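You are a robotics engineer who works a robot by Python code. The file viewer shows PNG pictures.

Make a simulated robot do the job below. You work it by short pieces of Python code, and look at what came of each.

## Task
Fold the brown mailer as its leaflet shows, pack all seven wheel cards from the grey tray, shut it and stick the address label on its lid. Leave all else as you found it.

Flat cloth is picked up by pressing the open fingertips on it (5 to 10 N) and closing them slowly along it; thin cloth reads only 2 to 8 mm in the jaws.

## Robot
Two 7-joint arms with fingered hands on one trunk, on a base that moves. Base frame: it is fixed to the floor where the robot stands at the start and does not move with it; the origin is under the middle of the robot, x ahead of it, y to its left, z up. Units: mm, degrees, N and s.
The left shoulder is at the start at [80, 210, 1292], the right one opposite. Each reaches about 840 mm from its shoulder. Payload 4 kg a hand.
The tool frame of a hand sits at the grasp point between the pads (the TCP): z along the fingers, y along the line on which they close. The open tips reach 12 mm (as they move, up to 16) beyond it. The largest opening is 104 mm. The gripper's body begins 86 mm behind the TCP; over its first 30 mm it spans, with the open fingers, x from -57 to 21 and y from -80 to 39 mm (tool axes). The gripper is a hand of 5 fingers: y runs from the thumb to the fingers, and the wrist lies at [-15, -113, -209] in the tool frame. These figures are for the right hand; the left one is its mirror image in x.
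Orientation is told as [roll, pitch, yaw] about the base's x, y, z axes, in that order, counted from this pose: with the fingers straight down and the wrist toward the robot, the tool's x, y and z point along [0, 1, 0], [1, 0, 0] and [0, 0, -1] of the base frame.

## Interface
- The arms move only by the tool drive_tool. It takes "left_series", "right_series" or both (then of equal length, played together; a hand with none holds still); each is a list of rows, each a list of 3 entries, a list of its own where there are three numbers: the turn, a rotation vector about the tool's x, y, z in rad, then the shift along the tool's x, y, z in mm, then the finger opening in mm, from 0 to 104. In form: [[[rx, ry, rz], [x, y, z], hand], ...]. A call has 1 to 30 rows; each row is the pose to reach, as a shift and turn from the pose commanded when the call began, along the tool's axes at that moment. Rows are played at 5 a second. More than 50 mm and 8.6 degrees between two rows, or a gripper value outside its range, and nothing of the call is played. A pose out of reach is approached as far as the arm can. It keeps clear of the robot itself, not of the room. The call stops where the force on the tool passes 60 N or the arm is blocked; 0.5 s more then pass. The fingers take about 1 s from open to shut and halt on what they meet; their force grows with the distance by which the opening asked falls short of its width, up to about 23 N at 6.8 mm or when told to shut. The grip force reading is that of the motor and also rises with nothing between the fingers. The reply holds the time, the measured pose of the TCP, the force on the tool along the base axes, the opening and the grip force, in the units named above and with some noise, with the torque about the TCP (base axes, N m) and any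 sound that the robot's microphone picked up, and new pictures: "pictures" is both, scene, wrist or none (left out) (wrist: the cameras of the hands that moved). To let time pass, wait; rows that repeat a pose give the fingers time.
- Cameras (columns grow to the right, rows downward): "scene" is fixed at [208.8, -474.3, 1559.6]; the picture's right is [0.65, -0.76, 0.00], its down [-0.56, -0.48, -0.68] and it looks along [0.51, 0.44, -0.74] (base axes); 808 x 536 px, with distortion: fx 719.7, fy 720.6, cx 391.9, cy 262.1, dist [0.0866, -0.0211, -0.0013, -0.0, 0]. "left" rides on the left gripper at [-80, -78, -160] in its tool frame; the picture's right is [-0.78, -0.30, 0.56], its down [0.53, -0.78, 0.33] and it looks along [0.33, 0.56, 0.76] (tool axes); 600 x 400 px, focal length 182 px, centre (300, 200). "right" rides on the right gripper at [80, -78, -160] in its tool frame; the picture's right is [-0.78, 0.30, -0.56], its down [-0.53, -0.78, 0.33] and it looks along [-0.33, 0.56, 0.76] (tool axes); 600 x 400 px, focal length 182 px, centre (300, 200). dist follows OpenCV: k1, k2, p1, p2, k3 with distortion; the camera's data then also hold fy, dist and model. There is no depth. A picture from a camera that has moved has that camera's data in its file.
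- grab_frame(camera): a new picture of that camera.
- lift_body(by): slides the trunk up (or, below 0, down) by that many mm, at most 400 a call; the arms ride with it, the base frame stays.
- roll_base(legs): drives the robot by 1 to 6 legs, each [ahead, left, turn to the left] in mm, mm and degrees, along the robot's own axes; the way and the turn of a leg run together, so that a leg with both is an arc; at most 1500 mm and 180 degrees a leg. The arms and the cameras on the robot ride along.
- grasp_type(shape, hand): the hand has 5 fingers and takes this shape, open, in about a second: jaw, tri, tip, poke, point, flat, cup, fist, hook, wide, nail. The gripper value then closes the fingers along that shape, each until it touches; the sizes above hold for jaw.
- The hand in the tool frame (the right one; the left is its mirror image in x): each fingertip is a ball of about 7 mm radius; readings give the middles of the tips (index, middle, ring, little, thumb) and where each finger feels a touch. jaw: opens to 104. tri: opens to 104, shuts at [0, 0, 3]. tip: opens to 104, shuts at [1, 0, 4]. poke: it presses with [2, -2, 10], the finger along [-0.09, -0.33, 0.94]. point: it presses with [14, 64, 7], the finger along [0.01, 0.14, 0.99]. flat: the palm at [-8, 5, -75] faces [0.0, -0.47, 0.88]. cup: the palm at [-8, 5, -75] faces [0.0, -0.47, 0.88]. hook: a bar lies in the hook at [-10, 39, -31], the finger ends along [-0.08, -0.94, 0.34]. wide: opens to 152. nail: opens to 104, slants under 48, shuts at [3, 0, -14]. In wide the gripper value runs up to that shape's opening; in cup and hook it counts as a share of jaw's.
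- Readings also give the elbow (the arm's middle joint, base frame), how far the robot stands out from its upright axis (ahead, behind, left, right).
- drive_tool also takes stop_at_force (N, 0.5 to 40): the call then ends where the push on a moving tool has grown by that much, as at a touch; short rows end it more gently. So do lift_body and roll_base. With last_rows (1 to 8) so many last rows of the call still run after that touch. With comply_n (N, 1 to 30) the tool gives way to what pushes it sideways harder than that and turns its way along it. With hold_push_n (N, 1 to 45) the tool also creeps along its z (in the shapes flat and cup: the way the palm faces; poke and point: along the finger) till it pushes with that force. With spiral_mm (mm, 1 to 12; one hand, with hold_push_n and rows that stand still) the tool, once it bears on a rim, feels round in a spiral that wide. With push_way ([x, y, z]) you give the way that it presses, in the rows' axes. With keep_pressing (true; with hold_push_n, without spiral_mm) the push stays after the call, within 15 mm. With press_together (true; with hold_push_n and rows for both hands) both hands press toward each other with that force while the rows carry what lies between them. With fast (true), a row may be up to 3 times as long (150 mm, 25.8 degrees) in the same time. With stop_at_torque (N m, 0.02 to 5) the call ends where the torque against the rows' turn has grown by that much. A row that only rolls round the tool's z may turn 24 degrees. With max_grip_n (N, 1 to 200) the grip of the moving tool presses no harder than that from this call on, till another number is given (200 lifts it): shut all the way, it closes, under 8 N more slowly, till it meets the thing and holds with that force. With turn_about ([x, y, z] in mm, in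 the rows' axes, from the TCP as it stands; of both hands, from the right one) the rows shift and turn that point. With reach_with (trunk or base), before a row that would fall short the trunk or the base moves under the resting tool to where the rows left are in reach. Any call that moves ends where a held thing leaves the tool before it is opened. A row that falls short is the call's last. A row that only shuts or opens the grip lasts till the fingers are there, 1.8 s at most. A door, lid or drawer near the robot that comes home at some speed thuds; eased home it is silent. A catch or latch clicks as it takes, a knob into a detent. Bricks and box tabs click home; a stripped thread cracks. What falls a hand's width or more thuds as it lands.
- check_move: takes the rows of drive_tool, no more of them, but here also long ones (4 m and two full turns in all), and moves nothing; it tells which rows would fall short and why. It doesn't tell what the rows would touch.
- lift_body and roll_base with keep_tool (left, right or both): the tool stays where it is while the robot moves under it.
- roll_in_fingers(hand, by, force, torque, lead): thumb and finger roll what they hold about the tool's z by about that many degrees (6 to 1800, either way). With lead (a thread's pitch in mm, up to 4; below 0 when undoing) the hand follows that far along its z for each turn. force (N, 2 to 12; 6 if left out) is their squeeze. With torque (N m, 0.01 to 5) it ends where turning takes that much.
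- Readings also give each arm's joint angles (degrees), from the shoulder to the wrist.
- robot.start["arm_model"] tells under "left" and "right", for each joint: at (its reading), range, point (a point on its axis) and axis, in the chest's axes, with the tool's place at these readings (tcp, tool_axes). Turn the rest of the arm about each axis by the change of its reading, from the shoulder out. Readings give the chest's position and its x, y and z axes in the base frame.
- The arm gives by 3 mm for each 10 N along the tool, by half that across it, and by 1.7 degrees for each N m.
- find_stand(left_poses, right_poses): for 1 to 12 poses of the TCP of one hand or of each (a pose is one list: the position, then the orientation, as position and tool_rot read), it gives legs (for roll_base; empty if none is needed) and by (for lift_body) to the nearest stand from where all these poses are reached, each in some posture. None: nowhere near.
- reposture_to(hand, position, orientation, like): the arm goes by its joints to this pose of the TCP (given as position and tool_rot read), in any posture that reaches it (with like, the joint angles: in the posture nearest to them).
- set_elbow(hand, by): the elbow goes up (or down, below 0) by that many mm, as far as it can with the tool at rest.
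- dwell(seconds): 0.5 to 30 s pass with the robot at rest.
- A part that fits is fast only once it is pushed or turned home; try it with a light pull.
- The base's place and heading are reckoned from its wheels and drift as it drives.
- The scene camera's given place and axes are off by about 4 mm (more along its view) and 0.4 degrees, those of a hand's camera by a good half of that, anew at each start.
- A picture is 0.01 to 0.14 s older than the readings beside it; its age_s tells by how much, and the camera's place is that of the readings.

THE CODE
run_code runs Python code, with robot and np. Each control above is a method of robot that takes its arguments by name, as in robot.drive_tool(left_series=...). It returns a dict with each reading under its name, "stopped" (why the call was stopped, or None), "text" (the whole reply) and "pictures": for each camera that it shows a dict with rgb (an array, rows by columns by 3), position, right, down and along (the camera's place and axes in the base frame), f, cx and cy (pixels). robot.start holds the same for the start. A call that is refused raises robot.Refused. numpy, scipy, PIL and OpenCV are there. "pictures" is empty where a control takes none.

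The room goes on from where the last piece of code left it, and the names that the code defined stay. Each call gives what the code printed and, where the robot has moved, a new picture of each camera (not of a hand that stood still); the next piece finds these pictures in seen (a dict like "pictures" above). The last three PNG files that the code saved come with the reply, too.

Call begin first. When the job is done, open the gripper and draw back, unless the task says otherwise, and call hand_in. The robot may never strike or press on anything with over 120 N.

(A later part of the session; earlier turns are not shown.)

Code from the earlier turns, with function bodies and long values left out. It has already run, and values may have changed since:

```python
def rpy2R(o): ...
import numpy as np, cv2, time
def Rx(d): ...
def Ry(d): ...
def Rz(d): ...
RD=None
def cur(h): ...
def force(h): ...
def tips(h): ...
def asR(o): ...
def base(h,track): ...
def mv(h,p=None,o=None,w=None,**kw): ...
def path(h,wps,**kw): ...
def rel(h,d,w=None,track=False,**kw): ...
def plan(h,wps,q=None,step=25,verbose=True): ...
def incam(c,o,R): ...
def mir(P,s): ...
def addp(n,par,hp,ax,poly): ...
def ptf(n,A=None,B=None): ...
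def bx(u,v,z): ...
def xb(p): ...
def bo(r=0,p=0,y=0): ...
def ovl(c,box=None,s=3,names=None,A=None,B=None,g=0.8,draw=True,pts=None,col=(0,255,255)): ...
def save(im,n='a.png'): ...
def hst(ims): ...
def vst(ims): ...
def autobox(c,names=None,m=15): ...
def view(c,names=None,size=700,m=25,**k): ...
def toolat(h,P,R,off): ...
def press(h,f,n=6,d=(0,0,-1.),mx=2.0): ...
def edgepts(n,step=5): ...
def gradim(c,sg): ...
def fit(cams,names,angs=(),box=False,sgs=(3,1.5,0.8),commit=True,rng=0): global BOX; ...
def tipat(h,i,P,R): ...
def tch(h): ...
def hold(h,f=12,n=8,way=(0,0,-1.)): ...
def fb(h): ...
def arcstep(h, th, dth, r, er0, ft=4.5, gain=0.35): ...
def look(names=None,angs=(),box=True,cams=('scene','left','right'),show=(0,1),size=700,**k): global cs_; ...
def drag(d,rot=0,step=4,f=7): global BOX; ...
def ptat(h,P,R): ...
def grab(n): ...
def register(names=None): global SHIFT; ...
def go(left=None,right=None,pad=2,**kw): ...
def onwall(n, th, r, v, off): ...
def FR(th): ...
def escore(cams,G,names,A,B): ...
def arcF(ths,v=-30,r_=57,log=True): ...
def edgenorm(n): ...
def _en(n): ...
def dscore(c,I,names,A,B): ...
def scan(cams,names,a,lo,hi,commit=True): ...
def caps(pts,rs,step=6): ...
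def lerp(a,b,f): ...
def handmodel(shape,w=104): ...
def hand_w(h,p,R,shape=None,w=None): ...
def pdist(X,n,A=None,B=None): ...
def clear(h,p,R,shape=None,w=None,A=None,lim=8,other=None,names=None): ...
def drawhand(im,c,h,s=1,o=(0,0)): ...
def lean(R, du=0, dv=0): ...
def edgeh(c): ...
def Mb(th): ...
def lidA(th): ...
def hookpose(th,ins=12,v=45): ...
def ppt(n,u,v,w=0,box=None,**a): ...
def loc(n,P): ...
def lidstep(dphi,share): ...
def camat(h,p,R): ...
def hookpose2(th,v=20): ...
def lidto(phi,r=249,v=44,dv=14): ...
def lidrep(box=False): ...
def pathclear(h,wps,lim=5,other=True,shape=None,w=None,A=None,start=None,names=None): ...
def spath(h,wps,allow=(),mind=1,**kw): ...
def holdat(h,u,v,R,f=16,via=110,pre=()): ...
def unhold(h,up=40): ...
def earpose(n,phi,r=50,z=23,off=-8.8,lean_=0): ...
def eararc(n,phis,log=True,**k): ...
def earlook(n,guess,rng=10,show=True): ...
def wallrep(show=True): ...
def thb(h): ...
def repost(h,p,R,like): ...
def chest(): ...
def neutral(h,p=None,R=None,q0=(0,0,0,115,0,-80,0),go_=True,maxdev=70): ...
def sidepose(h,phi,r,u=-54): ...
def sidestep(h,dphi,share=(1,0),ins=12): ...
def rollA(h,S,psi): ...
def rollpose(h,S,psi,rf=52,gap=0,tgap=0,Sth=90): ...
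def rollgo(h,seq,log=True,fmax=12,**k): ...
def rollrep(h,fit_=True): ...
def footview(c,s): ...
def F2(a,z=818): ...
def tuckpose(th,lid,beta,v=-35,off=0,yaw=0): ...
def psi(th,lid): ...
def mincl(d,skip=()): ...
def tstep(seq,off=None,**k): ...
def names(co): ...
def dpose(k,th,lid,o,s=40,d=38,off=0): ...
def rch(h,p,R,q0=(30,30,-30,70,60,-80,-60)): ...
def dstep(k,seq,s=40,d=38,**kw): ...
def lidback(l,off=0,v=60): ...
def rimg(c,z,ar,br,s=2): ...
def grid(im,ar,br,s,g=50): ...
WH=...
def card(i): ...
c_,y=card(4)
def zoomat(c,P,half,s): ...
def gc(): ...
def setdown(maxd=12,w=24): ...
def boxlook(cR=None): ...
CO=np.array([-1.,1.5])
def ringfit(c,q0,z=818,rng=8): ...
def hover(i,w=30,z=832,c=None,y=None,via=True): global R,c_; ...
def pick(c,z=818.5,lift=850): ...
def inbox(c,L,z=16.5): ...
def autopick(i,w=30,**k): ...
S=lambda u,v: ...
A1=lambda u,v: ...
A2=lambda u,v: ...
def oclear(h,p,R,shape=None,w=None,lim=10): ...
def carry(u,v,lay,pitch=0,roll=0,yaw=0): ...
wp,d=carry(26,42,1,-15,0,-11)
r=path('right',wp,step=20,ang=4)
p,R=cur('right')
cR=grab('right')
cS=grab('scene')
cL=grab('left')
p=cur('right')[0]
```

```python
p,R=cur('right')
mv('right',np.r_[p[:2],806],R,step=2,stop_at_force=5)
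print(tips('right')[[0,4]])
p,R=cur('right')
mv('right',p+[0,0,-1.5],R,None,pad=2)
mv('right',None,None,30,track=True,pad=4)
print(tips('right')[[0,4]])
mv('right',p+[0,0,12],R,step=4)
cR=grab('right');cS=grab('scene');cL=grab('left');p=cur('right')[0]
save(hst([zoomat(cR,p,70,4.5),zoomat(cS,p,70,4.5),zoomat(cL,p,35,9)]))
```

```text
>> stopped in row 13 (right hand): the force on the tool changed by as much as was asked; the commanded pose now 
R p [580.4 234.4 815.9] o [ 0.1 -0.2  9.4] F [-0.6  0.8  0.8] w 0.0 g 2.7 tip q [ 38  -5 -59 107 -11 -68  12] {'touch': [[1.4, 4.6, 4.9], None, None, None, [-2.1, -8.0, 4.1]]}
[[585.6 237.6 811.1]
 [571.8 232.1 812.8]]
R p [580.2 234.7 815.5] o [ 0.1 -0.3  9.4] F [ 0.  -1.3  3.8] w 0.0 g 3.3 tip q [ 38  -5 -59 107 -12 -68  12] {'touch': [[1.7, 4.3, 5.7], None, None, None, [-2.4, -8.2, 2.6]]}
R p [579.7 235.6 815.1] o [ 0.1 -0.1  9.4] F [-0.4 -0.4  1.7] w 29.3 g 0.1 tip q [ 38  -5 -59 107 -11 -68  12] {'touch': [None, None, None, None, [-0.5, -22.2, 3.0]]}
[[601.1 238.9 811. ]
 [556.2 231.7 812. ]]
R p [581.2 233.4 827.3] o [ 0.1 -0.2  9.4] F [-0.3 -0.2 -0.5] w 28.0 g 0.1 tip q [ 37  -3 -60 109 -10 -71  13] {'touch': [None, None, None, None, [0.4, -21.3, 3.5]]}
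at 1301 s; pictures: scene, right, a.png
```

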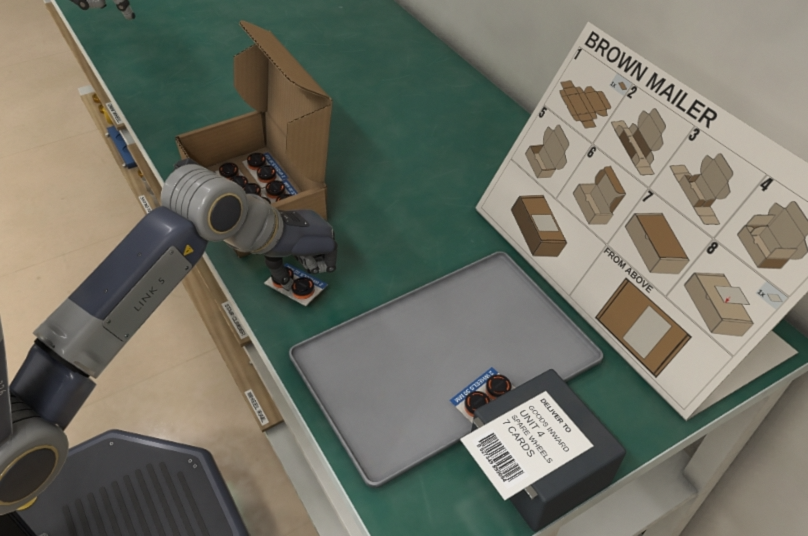

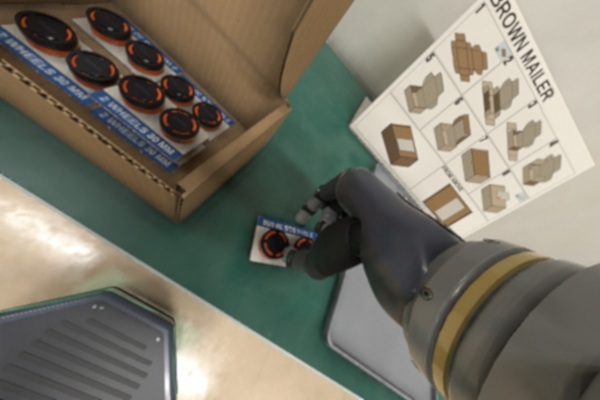

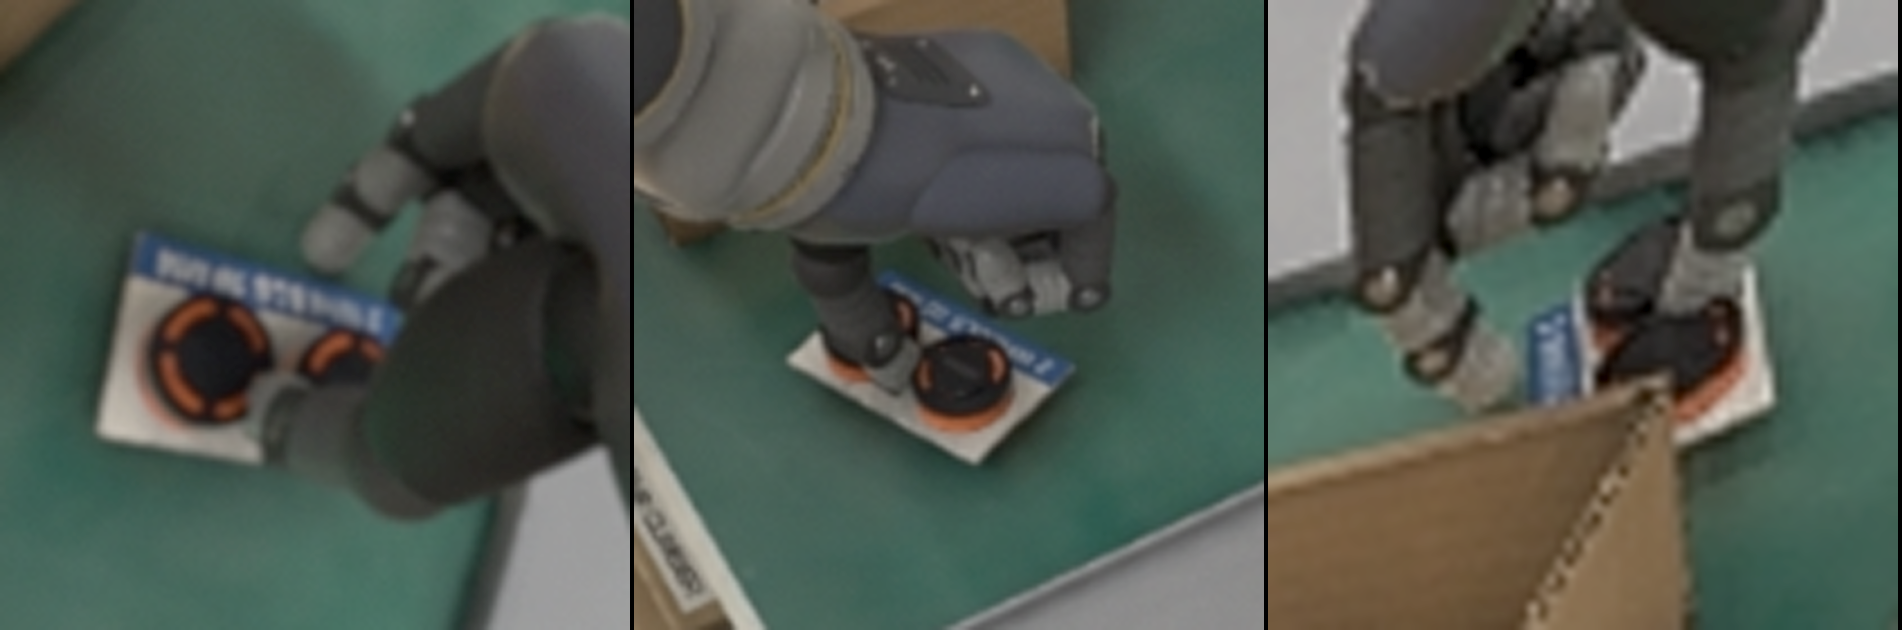

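```python
p,R=cur('right');R=rpy2R((0,0,5))
path('right',[(np.array([590,225,838.]),R),(np.array([640,70,838.]),R),(np.array([640,60,826.]),R)],step=12)
mv('right',np.array([640,60,815.]),R,step=2,stop_at_force=2.5)
cR=grab('right');cS=grab('scene')
t=tips('right');print(t[[0,4]])
q,sc=ringfit(cR,t[4][:2]+[4,19]);print(q,sc)
save(hst([zoomat(cR,t[4],70,4.5),zoomat(cS,t[4],70,4.5),rimg(cR,818,(q[0]-50,q[0]+50),(q[1]-50,q[1]+50),6)]))
for o in [(0,-10,-85),(0,-20,-85),(0,-20,-70),(0,-25,-100),(0,-30,-85)]:
    RL=rpy2R(o);P=ptat('left',np.r_[q+[0,4],825],RL)
    print(o,clear('left',P,RL,'point',other=True,lim=12),rch('left',P,RL,RD['left_joint angles']))
```

```text
R p [639.5  58.7 825.9] o [0.  0.1 5.2] F [-0.5 -0.7 -0.7] w 27.8 g 0.1 tip q [ 51   8 -43 101  13 -71 -12] {'touch': [None, None, None, None, [-1.0, -21.2, 4.2]]}
  >> stopped in row 6 (right hand): the force on the tool changed by as much as was asked; the commanded pose now l
R p [639.7  61.7 818. ] o [0.  0.1 5.2] F [0.  0.5 2.4] w 30.5 g 0.1 tip q [ 51   7 -43 100  13 -69 -12] {'touch': [None, None, None, None, [-0.2, -21.7, 5.8]]}
[[661.3  63.5 813.9]
 [617.4  59.6 814.5]]
[620.1  78.9] 0.64
(0, -10, -85) {'wrist-Dr': 0, 'index/thumb': 8} (array([ -1,  45, -61,  58,  73, -50, -50]), 0.0)
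(0, -20, -85) {'wrist-lid': 11, 'wrist-Dr': -28, 'index/thumb': 8} (array([  3,  41, -62,  56,  87, -44, -67]), 0.1)
(0, -20, -70) {'index/thumb': 8} (array([ 106,  -36, -106,   70,   22,  -63,  -81]), 0.2)
(0, -25, -100) {'wrist-lid': -34, 'wrist-Dr': -34, 'index/thumb': 8} (array([-10,  50, -51,  29, 107, -61, -98]), 0.1)
(0, -30, -85) {'wrist-B': 10, 'wrist-lid': 1, 'wrist-Br': -4, 'wrist-Sr': -9, 'wrist-Rr': -9, 'wrist-Ir': -8, 'wrist-Dr': -45, 'index/thumb': 8} (array([  3,  37, -59,  50, 105, -43, -89]), 0.0)
at 1307 s; pictures: scene, right, a.png
```

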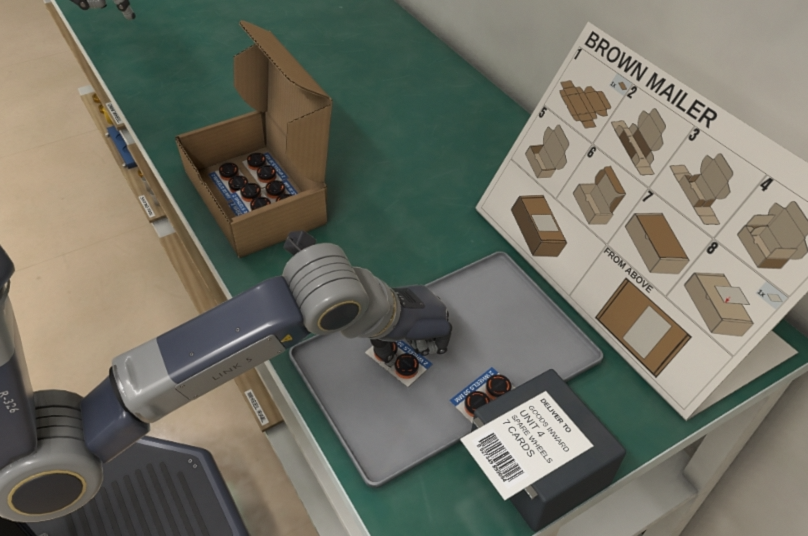

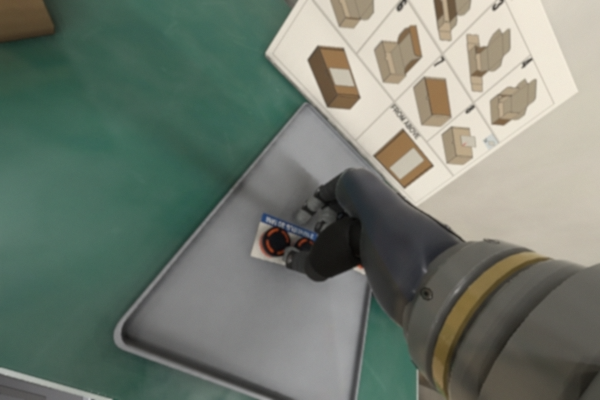

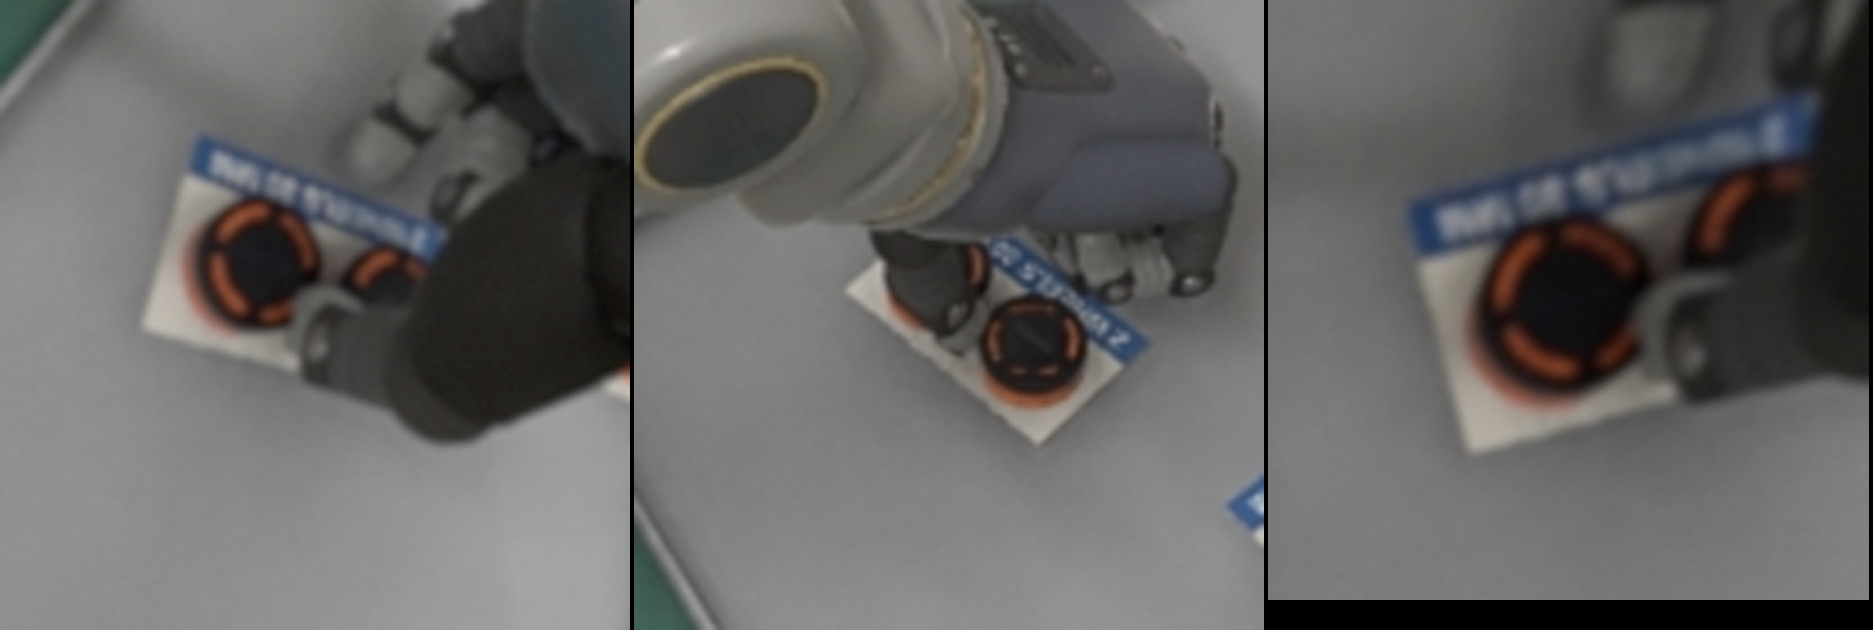

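```python
p,R=cur('right');T0=tips('right')[4];off=np.array(RD['right_fingertips'])[4]
mv('right',p+[0,0,-3],R,pad=2)
R2=rpy2R((0,-28,5))
wp=[(toolat('right',T0+[-6*f,0,-3.5],rpy2R((0,-28*f,5)),off),rpy2R((0,-28*f,5))) for f in (0.25,0.5,0.75,1)]
for w_ in wp:
    mv('right',*w_,ang=3,track=True,quiet=True,pad=1);print(force('right'),RD['right_touch'] if 'right_touch' in RD else None,tips('right')[4])
p,R=cur('right')
mv('right',p+[-4,0,4],R,step=2,quiet=True)
mv('right',p+[-6,0,14],R,step=4)
cR=grab('right');cS=grab('scene');t=tips('right')
save(hst([zoomat(cR,t[4],70,4.5),zoomat(cS,t[4],70,4.5)]))
```

```text
R p [639.5  61.8 818.2] o [-0.1  0.1  5.2] F [-0.9  0.3  6.6] w 28.4 g 0.1 tip q [ 51   7 -43 100  13 -69 -12] {'touch': [None, None, None, None, [1.6, -23.5, 7.4]]}
[ 0.4 -0.4  6. ] [None, None, None, None, [3.2, -25.5, 10.7]] [616.8  58.4 815.9]
[-0.8  0.2  8.1] [None, None, None, None, [4.8, -25.1, 12.5]] [614.4  58.6 814.7]
[-1.1 -0.6  8. ] [None, None, None, None, [3.4, -25.1, 11.7]] [613.4  59.  813.5]
[ 0.2 -0.2  7.7] [None, None, None, None, [3.5, -24.9, 11.5]] [613.   58.3 814.9]
R p [625.4  59.2 841.5] o [  0.  -28.4   4.8] F [-0.1 -0.  -0.9] w 30.1 g 0.0 tip q [ 54 -18 -25 107  42 -42 -57] {}
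at 1315 s; pictures: scene, right, a.png
```

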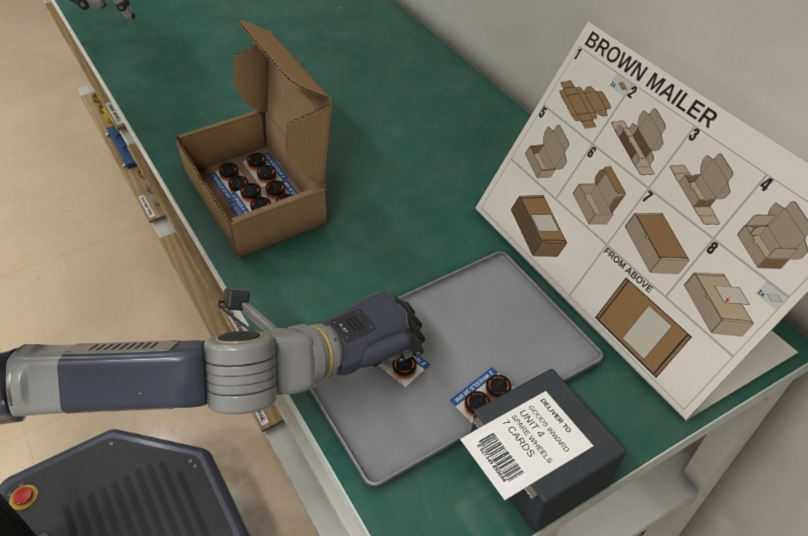

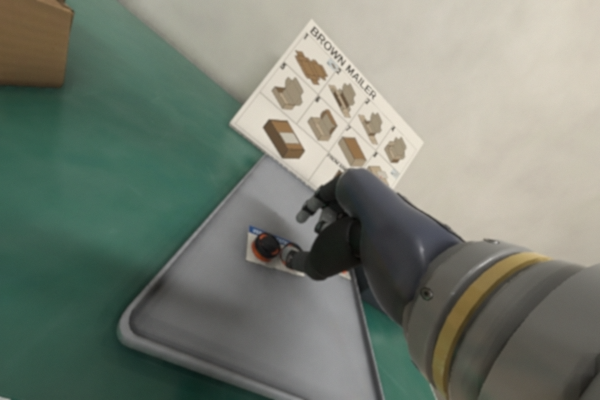

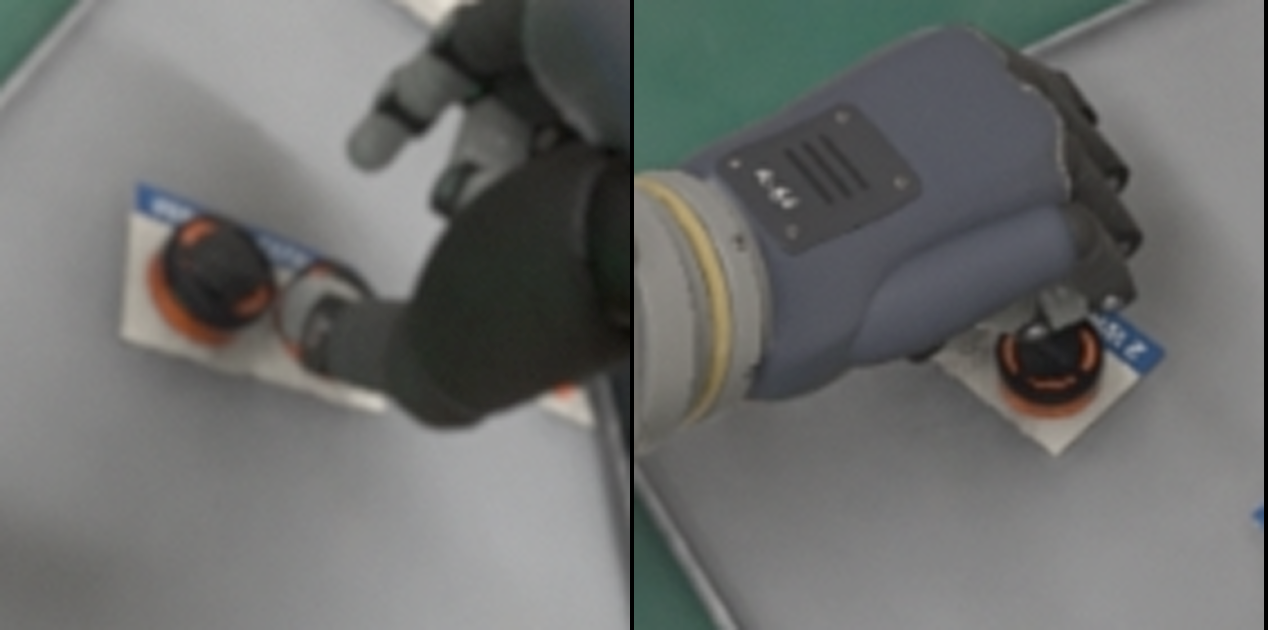

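```python
path('right',[(np.array([625,60,860.]),rpy2R((0,-15,10)),30),(np.array([628,60,850.]),rpy2R((0,0,15)),30)],quiet=True)
cR=grab('right');cS=grab('scene')
qa=ringfit(cR,(620,78));qb=ringfit(cR,(630,43));print(qa,qb,ringfit(cS,(620,78)),ringfit(cS,(630,43)))
ar,br=(570,740),(-90,120)
save(hst([grid(rimg(c,818,ar,br,4),ar,br,4) for c in (cR,cS)]))
```

```text
(array([617.3,  80.3]), 0.67) (array([628. ,  46.3]), 0.43) (array([611.7,  68.3]), 0.33) (array([628. ,  41.3]), 0.52)
at 1317 s; pictures: scene, right, a.png
```

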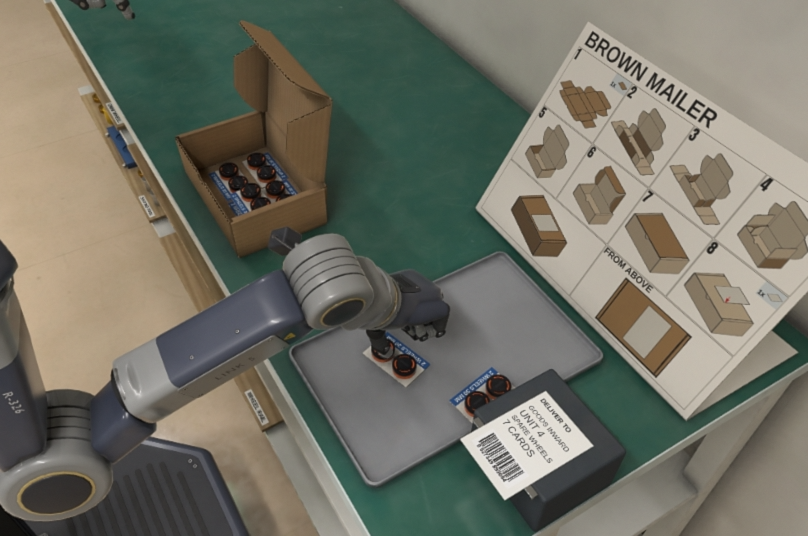

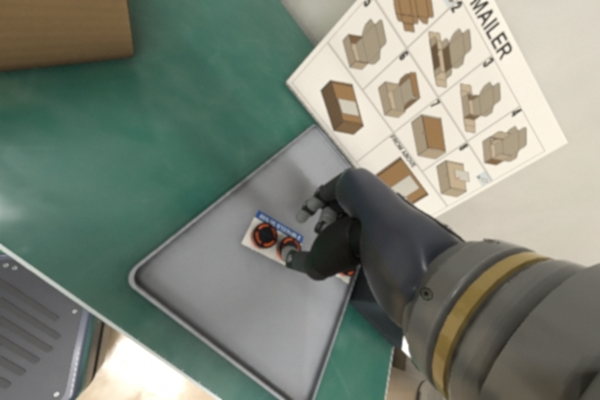

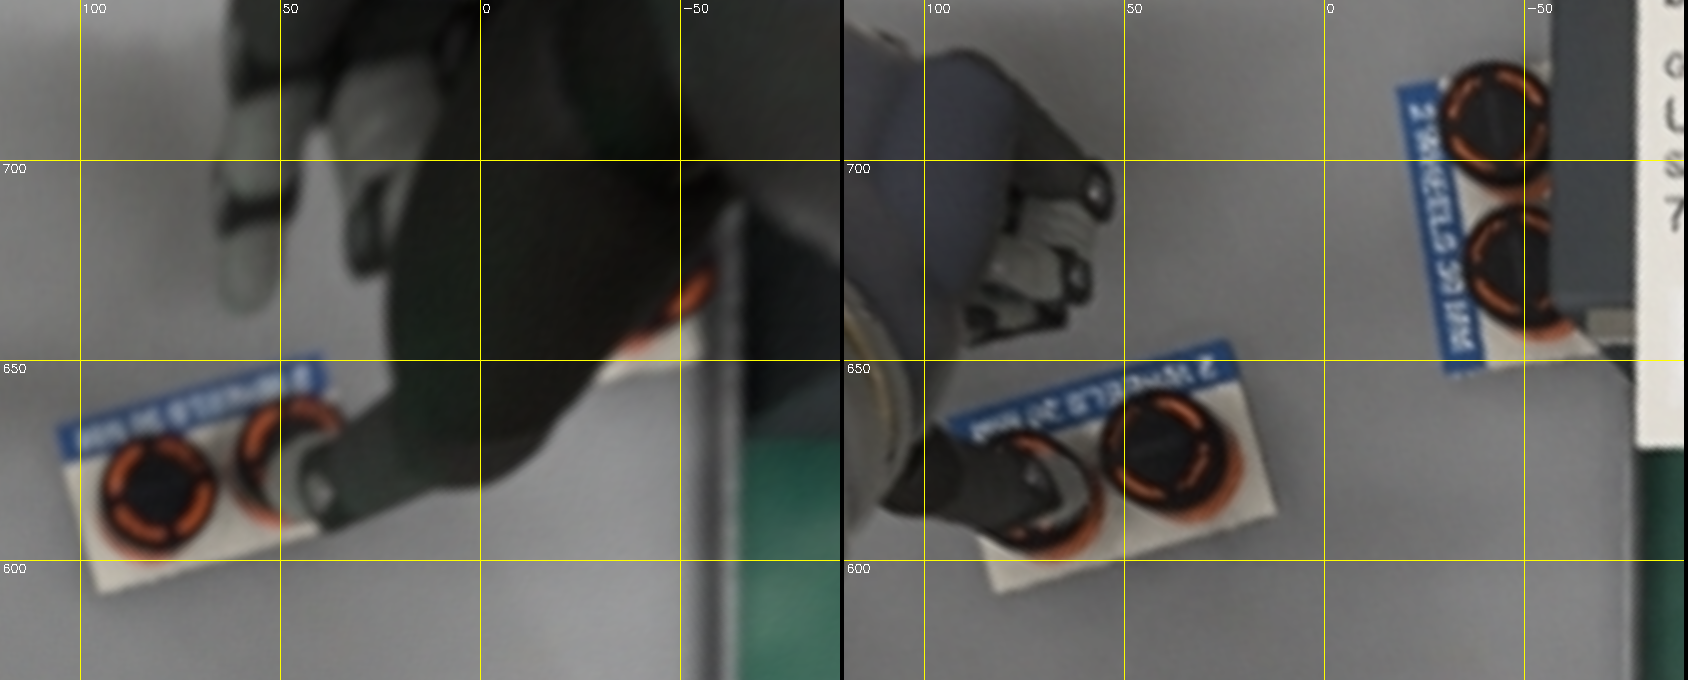

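```python
def pick(c,z=818.0,lift=845,g=4):
    p,R=base('right',True)
    t=tips('right');m=(t[0]+t[4])/2
    p=p+np.r_[np.array(c)-m[:2],0]
    mv('right',p,R,track=True,quiet=True,pad=1)
    r=mv('right',np.r_[p[:2],z],R,step=3,track=True,stop_at_force=4,quiet=True)
    t=tips('right');m=(t[0]+t[4])/2
    print('at',cur('right')[0],force('right'),t[[0,4]].round(1).tolist(),'err',m[:2]-c)
    if cur('right')[0][2]>z+3: print('too high');return False
    r=mv('right',None,None,0,track=True,max_grip_n=g,pad=8,quiet=True)
    if r['stopped']: mv('right',None,None,0,pad=4,quiet=True)
    p,R=cur('right')
    r=mv('right',np.r_[p[:2],lift],R,step=6)
    return (not r['stopped']) and RD['right_gripper_width']>3 and RD['right_finger_force']>2
c_=np.array([622.5,62.5]);R=rpy2R((0,0,16))
mv('right',np.r_[c_,830],R,28,quiet=True)
ok=pick(c_);print(ok)
cR=grab('right');cS=grab('scene')
save(hst([zoomat(cR,np.r_[c_,840],70,5),zoomat(cS,np.r_[c_,840],70,5)]))
```

```text
at [623.5  64.2 817.8] [-0.5  0.6 -0.8] [[643.9, 69.9, 813.6], [602.3, 58.3, 814.3]] err [0.6 1.6]
R p [624.4  63.3 846.1] o [-0.1 -0.2 15.6] F [-0.1  0.3  0.7] w 5.6 g 2.8 tip q [ 48   8 -35 105  21 -77 -25] {'touch': [[0.6, 6.9, 5.1], None, None, None, [1.0, -8.7, 4.4]]}
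True
at 1324 s; pictures: scene, right, a.png
```

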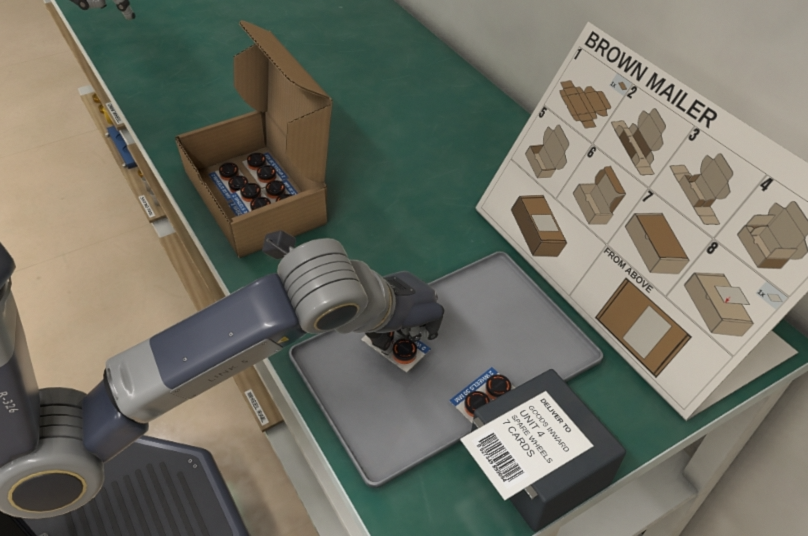

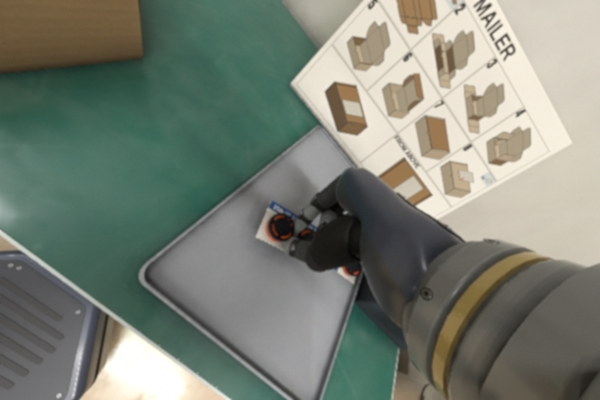

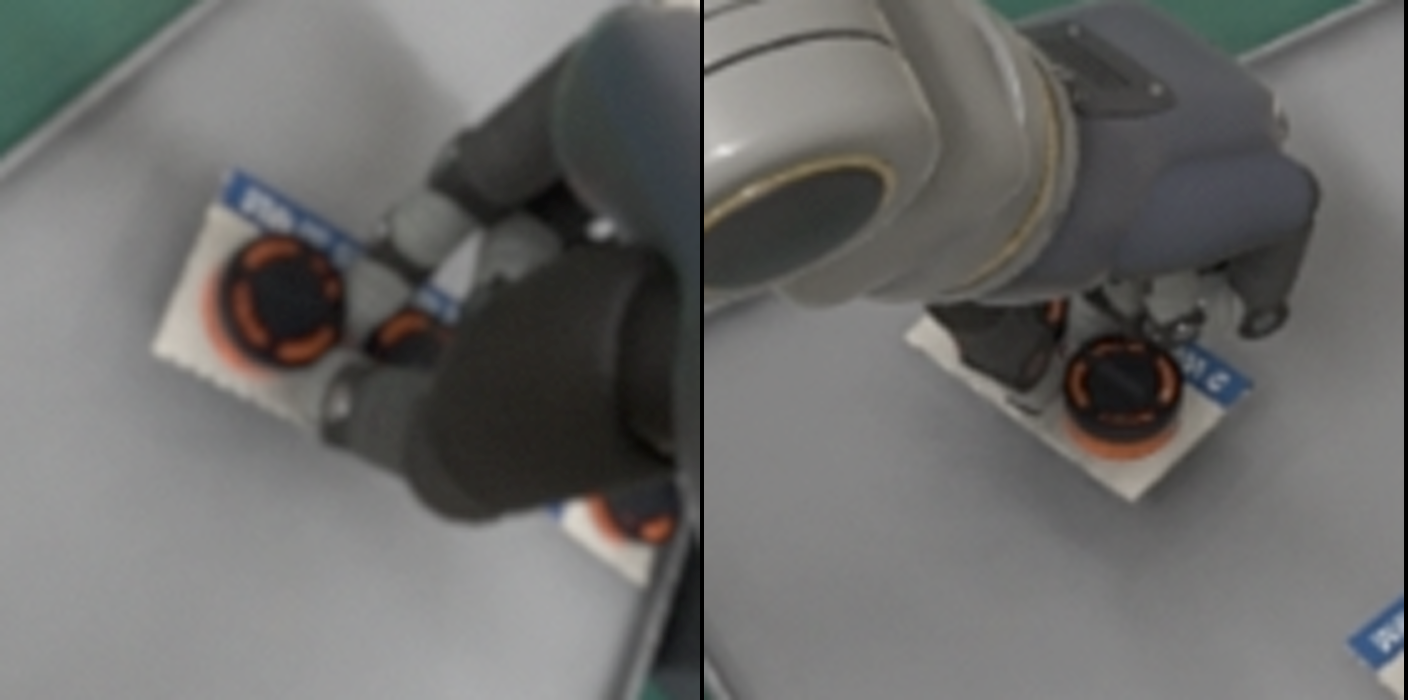

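```python
def release(maxd=18,w=24):
    p,R=cur('right')
    r=mv('right',p+[0,0,-maxd],R,step=2,stop_at_force=2,quiet=True)
    print('down at',xb(cur('right')[0]),fb('right'),RD['right_gripper_width'])
    p,R=cur('right')
    r=mv('right',p+[0,0,0.5],R,w,quiet=True,pad=3)
    if r['stopped']: mv('right',None,None,w,quiet=True,pad=2)
    mv('right',p-R[:,2]*14,R,step=4)
    return not any(x is not None for x in (RD.get('right_touch') or []))
def leave():
    p,R=cur('right');q=xb(p)
    wp=[(bx(min(q[0]-5,8),q[1],max(70,q[2]+20)),R),(bx(-15,q[1],112),R),(bx(-55,-100,115),bo()),(bx(-55,-200,115),bo(0,0,10))]
    print('out',pathclear('right',wp,lim=3))
    path('right',wp[:2],quiet=True,step=15);c_=grab('right')
    path('right',wp[2:],quiet=True)
    return c_
wp,d=carry(25,44,1,-15,0,0)
assert mincl(d)>1 and plan('right',wp,verbose=False)
r=path('right',wp,step=18,ang=4)
assert not r['stopped']
free=release();print('free',free)
cR=leave() if free else grab('right')
cS,cL=boxlook(cR)
inbox(cR,[(28,62),(28,26)],29.5);inbox(cR,[(-15,64),(-15,28)])
```

```text
clear {} end {}
R p [624.2 480.1 845.3] o [  0.2 -14.5  -0.2] F [0.  0.  0.5] w 5.3 g 2.8 tip q [-28  41 -59  67 -17 -83  83] {'touch': [[0.7, 6.9, 4.5], None, None, None, [1.3, -8.2, 4.4]]}
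  >> stopped in row 7 (right hand): the force on the tool changed by as much as was asked; the commanded pose now l
down at [23.8 43.3 34.7] [ 0.  -0.1 -0.2] 5.3
R p [620.3 479.7 847.7] o [  0.2 -14.6  -0.4] F [ 0.3  0.1 -0.3] w 23.4 g 0.1 tip q [-28  41 -58  68 -17 -84  83] {}
free True
out {}
(28, 62) -> [27.3 63.7] 0.52
(28, 26) -> [27.3 27.7] 0.47
(-15, 64) -> [-17.   63.3] 0.69
(-15, 28) -> [-16.   27.3] 0.67
at 1342 s; pictures: scene, right, a.png
```

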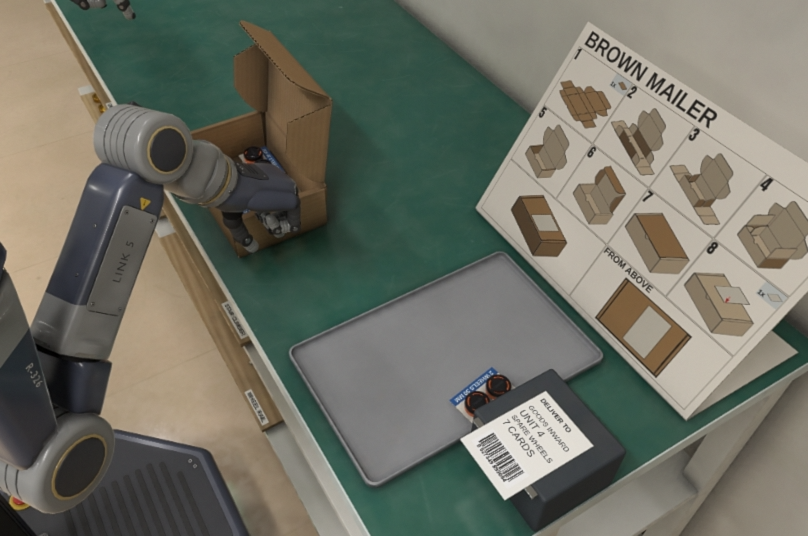

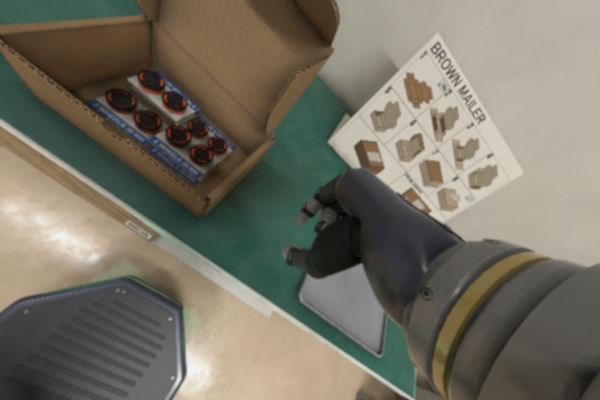

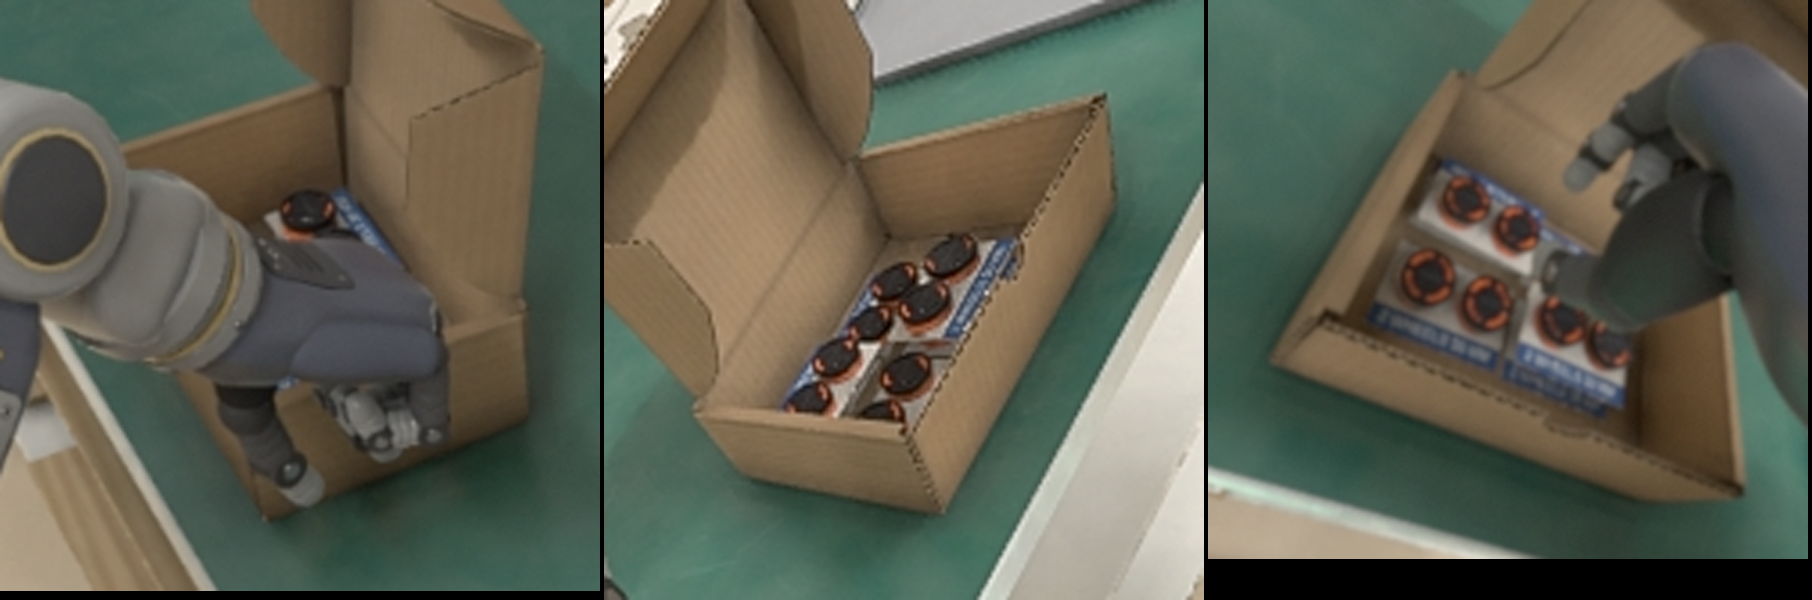

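```python
c5,y5=card(5);c5=c5+[-0.5,1.0];ya=y5-90
for ln in (15,25,32):
    R=rpy2R((0,0,ya))@Ry(-ln) ;print(ln,R[:,2].round(2),end=' ')
    R=Rz(ya)@Rx(-ln)@rpy2R((0,0,0));print(R[:,2].round(2),oclear('right',np.r_[c5,819],R,'tip',84,lim=15),rch('right',np.r_[c5,819],R),{k:round(v[:,2].min()-v[v[:,2].argmin(),3]) for k,v in hand_w('right',np.r_[c5,819],R,'tip',84).items()})
```

```text
15 [ 0.1 -0.2 -1. ] [ 0.1 -0.2 -1. ] {'ring-disp': 11, 'little-disp': 0} (array([ 42,  18, -29,  87,  12, -64, -29]), 0.0) {'index': 809, 'middle': 844, 'ring': 852, 'little': 866, 'thumb': 809, 'palm': 887, 'wrist': 914, 'cam': 937}
25 [ 0.1 -0.4 -0.9] [ 0.1 -0.4 -0.9] {'little-disp': 10} (array([ 40,  15, -31,  89,  -1, -59, -26]), 0.0) {'index': 809, 'middle': 843, 'ring': 854, 'little': 870, 'thumb': 809, 'palm': 881, 'wrist': 909, 'cam': 914}
32 [ 0.1 -0.5 -0.8] [ 0.1 -0.5 -0.8] {} (array([ 39,  12, -32,  90, -10, -56, -23]), 0.2) {'index': 809, 'middle': 843, 'ring': 855, 'little': 871, 'thumb': 809, 'palm': 875, 'wrist': 903, 'cam': 896}
at 1342 s; pictures: none, as the robot has not moved
```

```python
R=Rz(ya)@Rx(-30)@rpy2R((0,0,0))
wp=[(np.array([660,90,905.]),R,84),(np.r_[c5+[0,25],862],R,84),(np.r_[c5+[0,3],832],R,84)]
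for w_ in wp: print(oclear('right',w_[0],R,'tip',84))
assert plan('right',wp,verbose=False)
path('right',wp)
cR=grab('right');cS=grab('scene')
for w_ in WH[5]: print(ringfit(cR,np.array(w_)+CO),np.array(w_)+CO)
print(tips('right')[[0,4]])
save(hst([zoomat(cR,np.r_[c5,818],70,5),zoomat(cS,np.r_[c5,818],70,5)]))
```

```text
{}
{}
{}
R p [690.2 -41.  832.6] o [-29.8  -0.3  10.5] F [-0.   0.3  0.8] w 84.8 g 0.0 tip q [ 55  16 -52  92  -6 -60 -18] {}
(array([708.1, -38.8]), 0.35) [709.8 -40.5]
(array([672.9, -44.3]), 0.33) [674.2 -47.3]
[[739.2 -33.5 828.9]
 [641.5 -51.5 829.9]]
at 1346 s; pictures: scene, right, a.png
```

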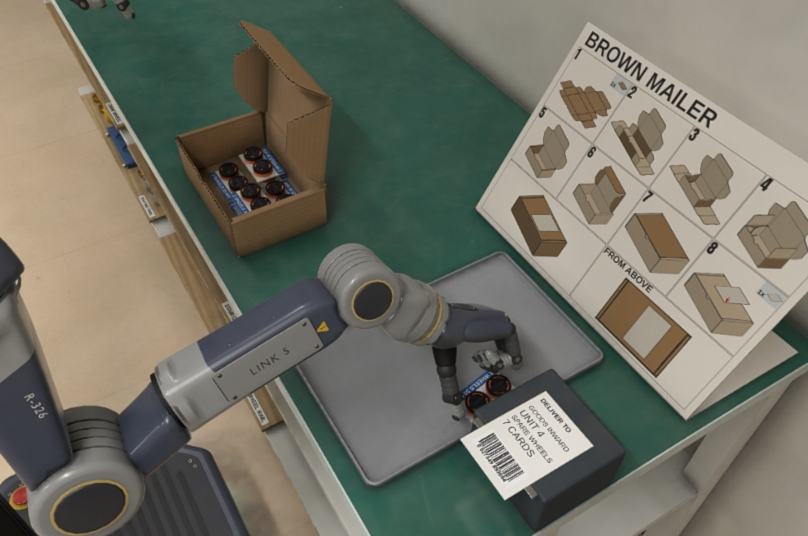

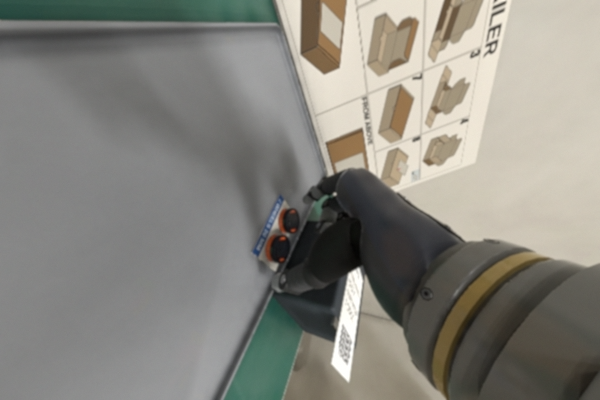

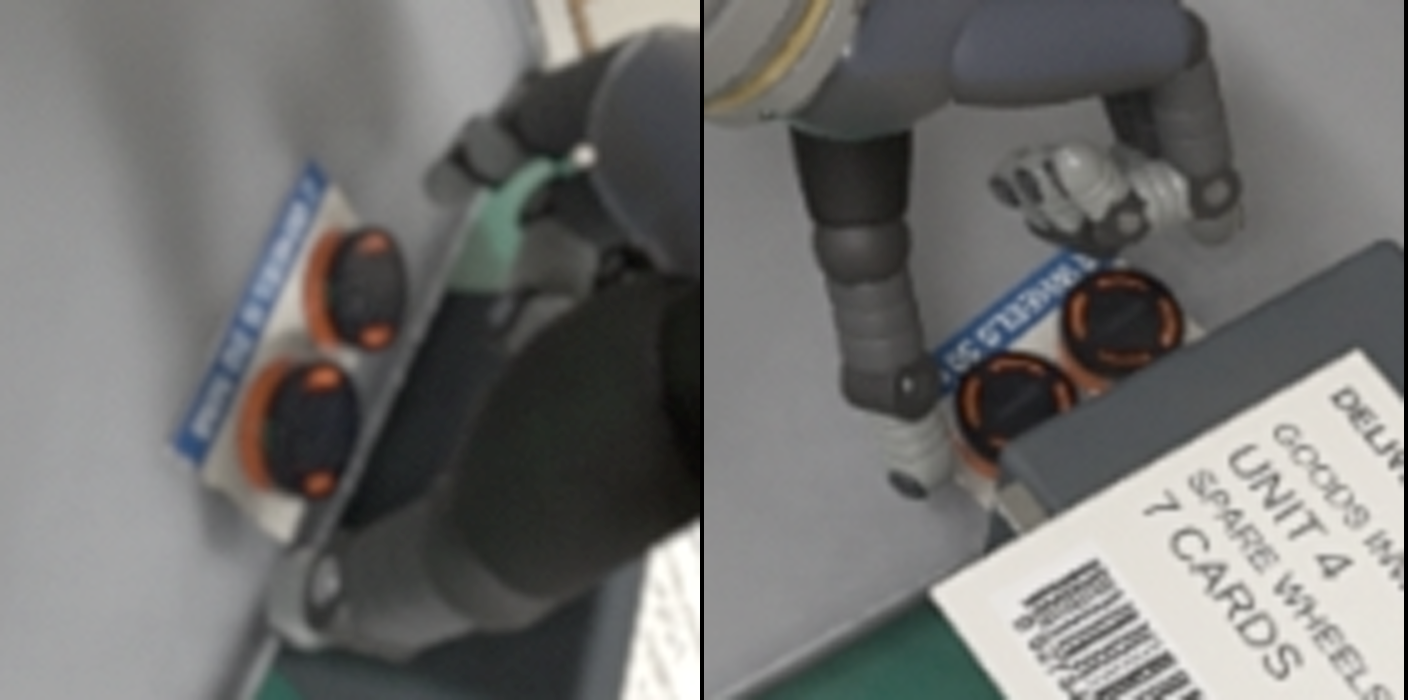

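```python
p,R=base('right',True)
mv('right',np.r_[p[:2]+[0.5,0],817.3],R,step=3,track=True,stop_at_force=4)
print(tips('right')[[0,4]])
r=mv('right',None,None,0,track=True,max_grip_n=3,pad=8)
if not r['stopped'] and RD['right_gripper_width']>55:
    p,R=cur('right')
    path('right',[(p+[0,6,2],R),(p+[-10,85,2],R),(p+[-10,85,0],R)],step=8)
    mv('right',None,None,84,pad=3,quiet=True)
    rel('right',[0,15,35],quiet=True)
cR=grab('right');cS=grab('scene')
ar,br=(600,770),(-90,120)
save(hst([grid(rimg(c,818,ar,br,4),ar,br,4) for c in (cR,cS)]))
```

```text
R p [690.1 -40.3 815.5] o [-29.8  -0.3  10.5] F [ 0.6  0.5 -0.5] w 84.8 g 0.0 tip q [ 55  15 -52  90  -7 -57 -17] {}
[[739.  -32.8 811.8]
 [641.4 -50.8 812.8]]
R p [690.1 -40.4 815.5] o [-29.8  -0.3  10.5] F [-0.1 -0.3 -0.9] w 62.8 g 2.8 tip q [ 55  15 -52  90  -7 -57 -17] {'touch': [[-0.3, 31.3, 4.9], None, None, None, [-1.7, -35.9, 4.2]]}
R p [680.2  44.1 815.8] o [-29.8  -0.5  10.6] F [0.2 2.2 3.1] w 62.8 g 2.6 tip q [ 44  12 -55  93 -18 -62  -4] {'touch': [[1.0, 33.8, 6.9], None, None, None, [0.2, -39.7, 5.9]]}
at 1356 s; pictures: scene, right, a.png
```

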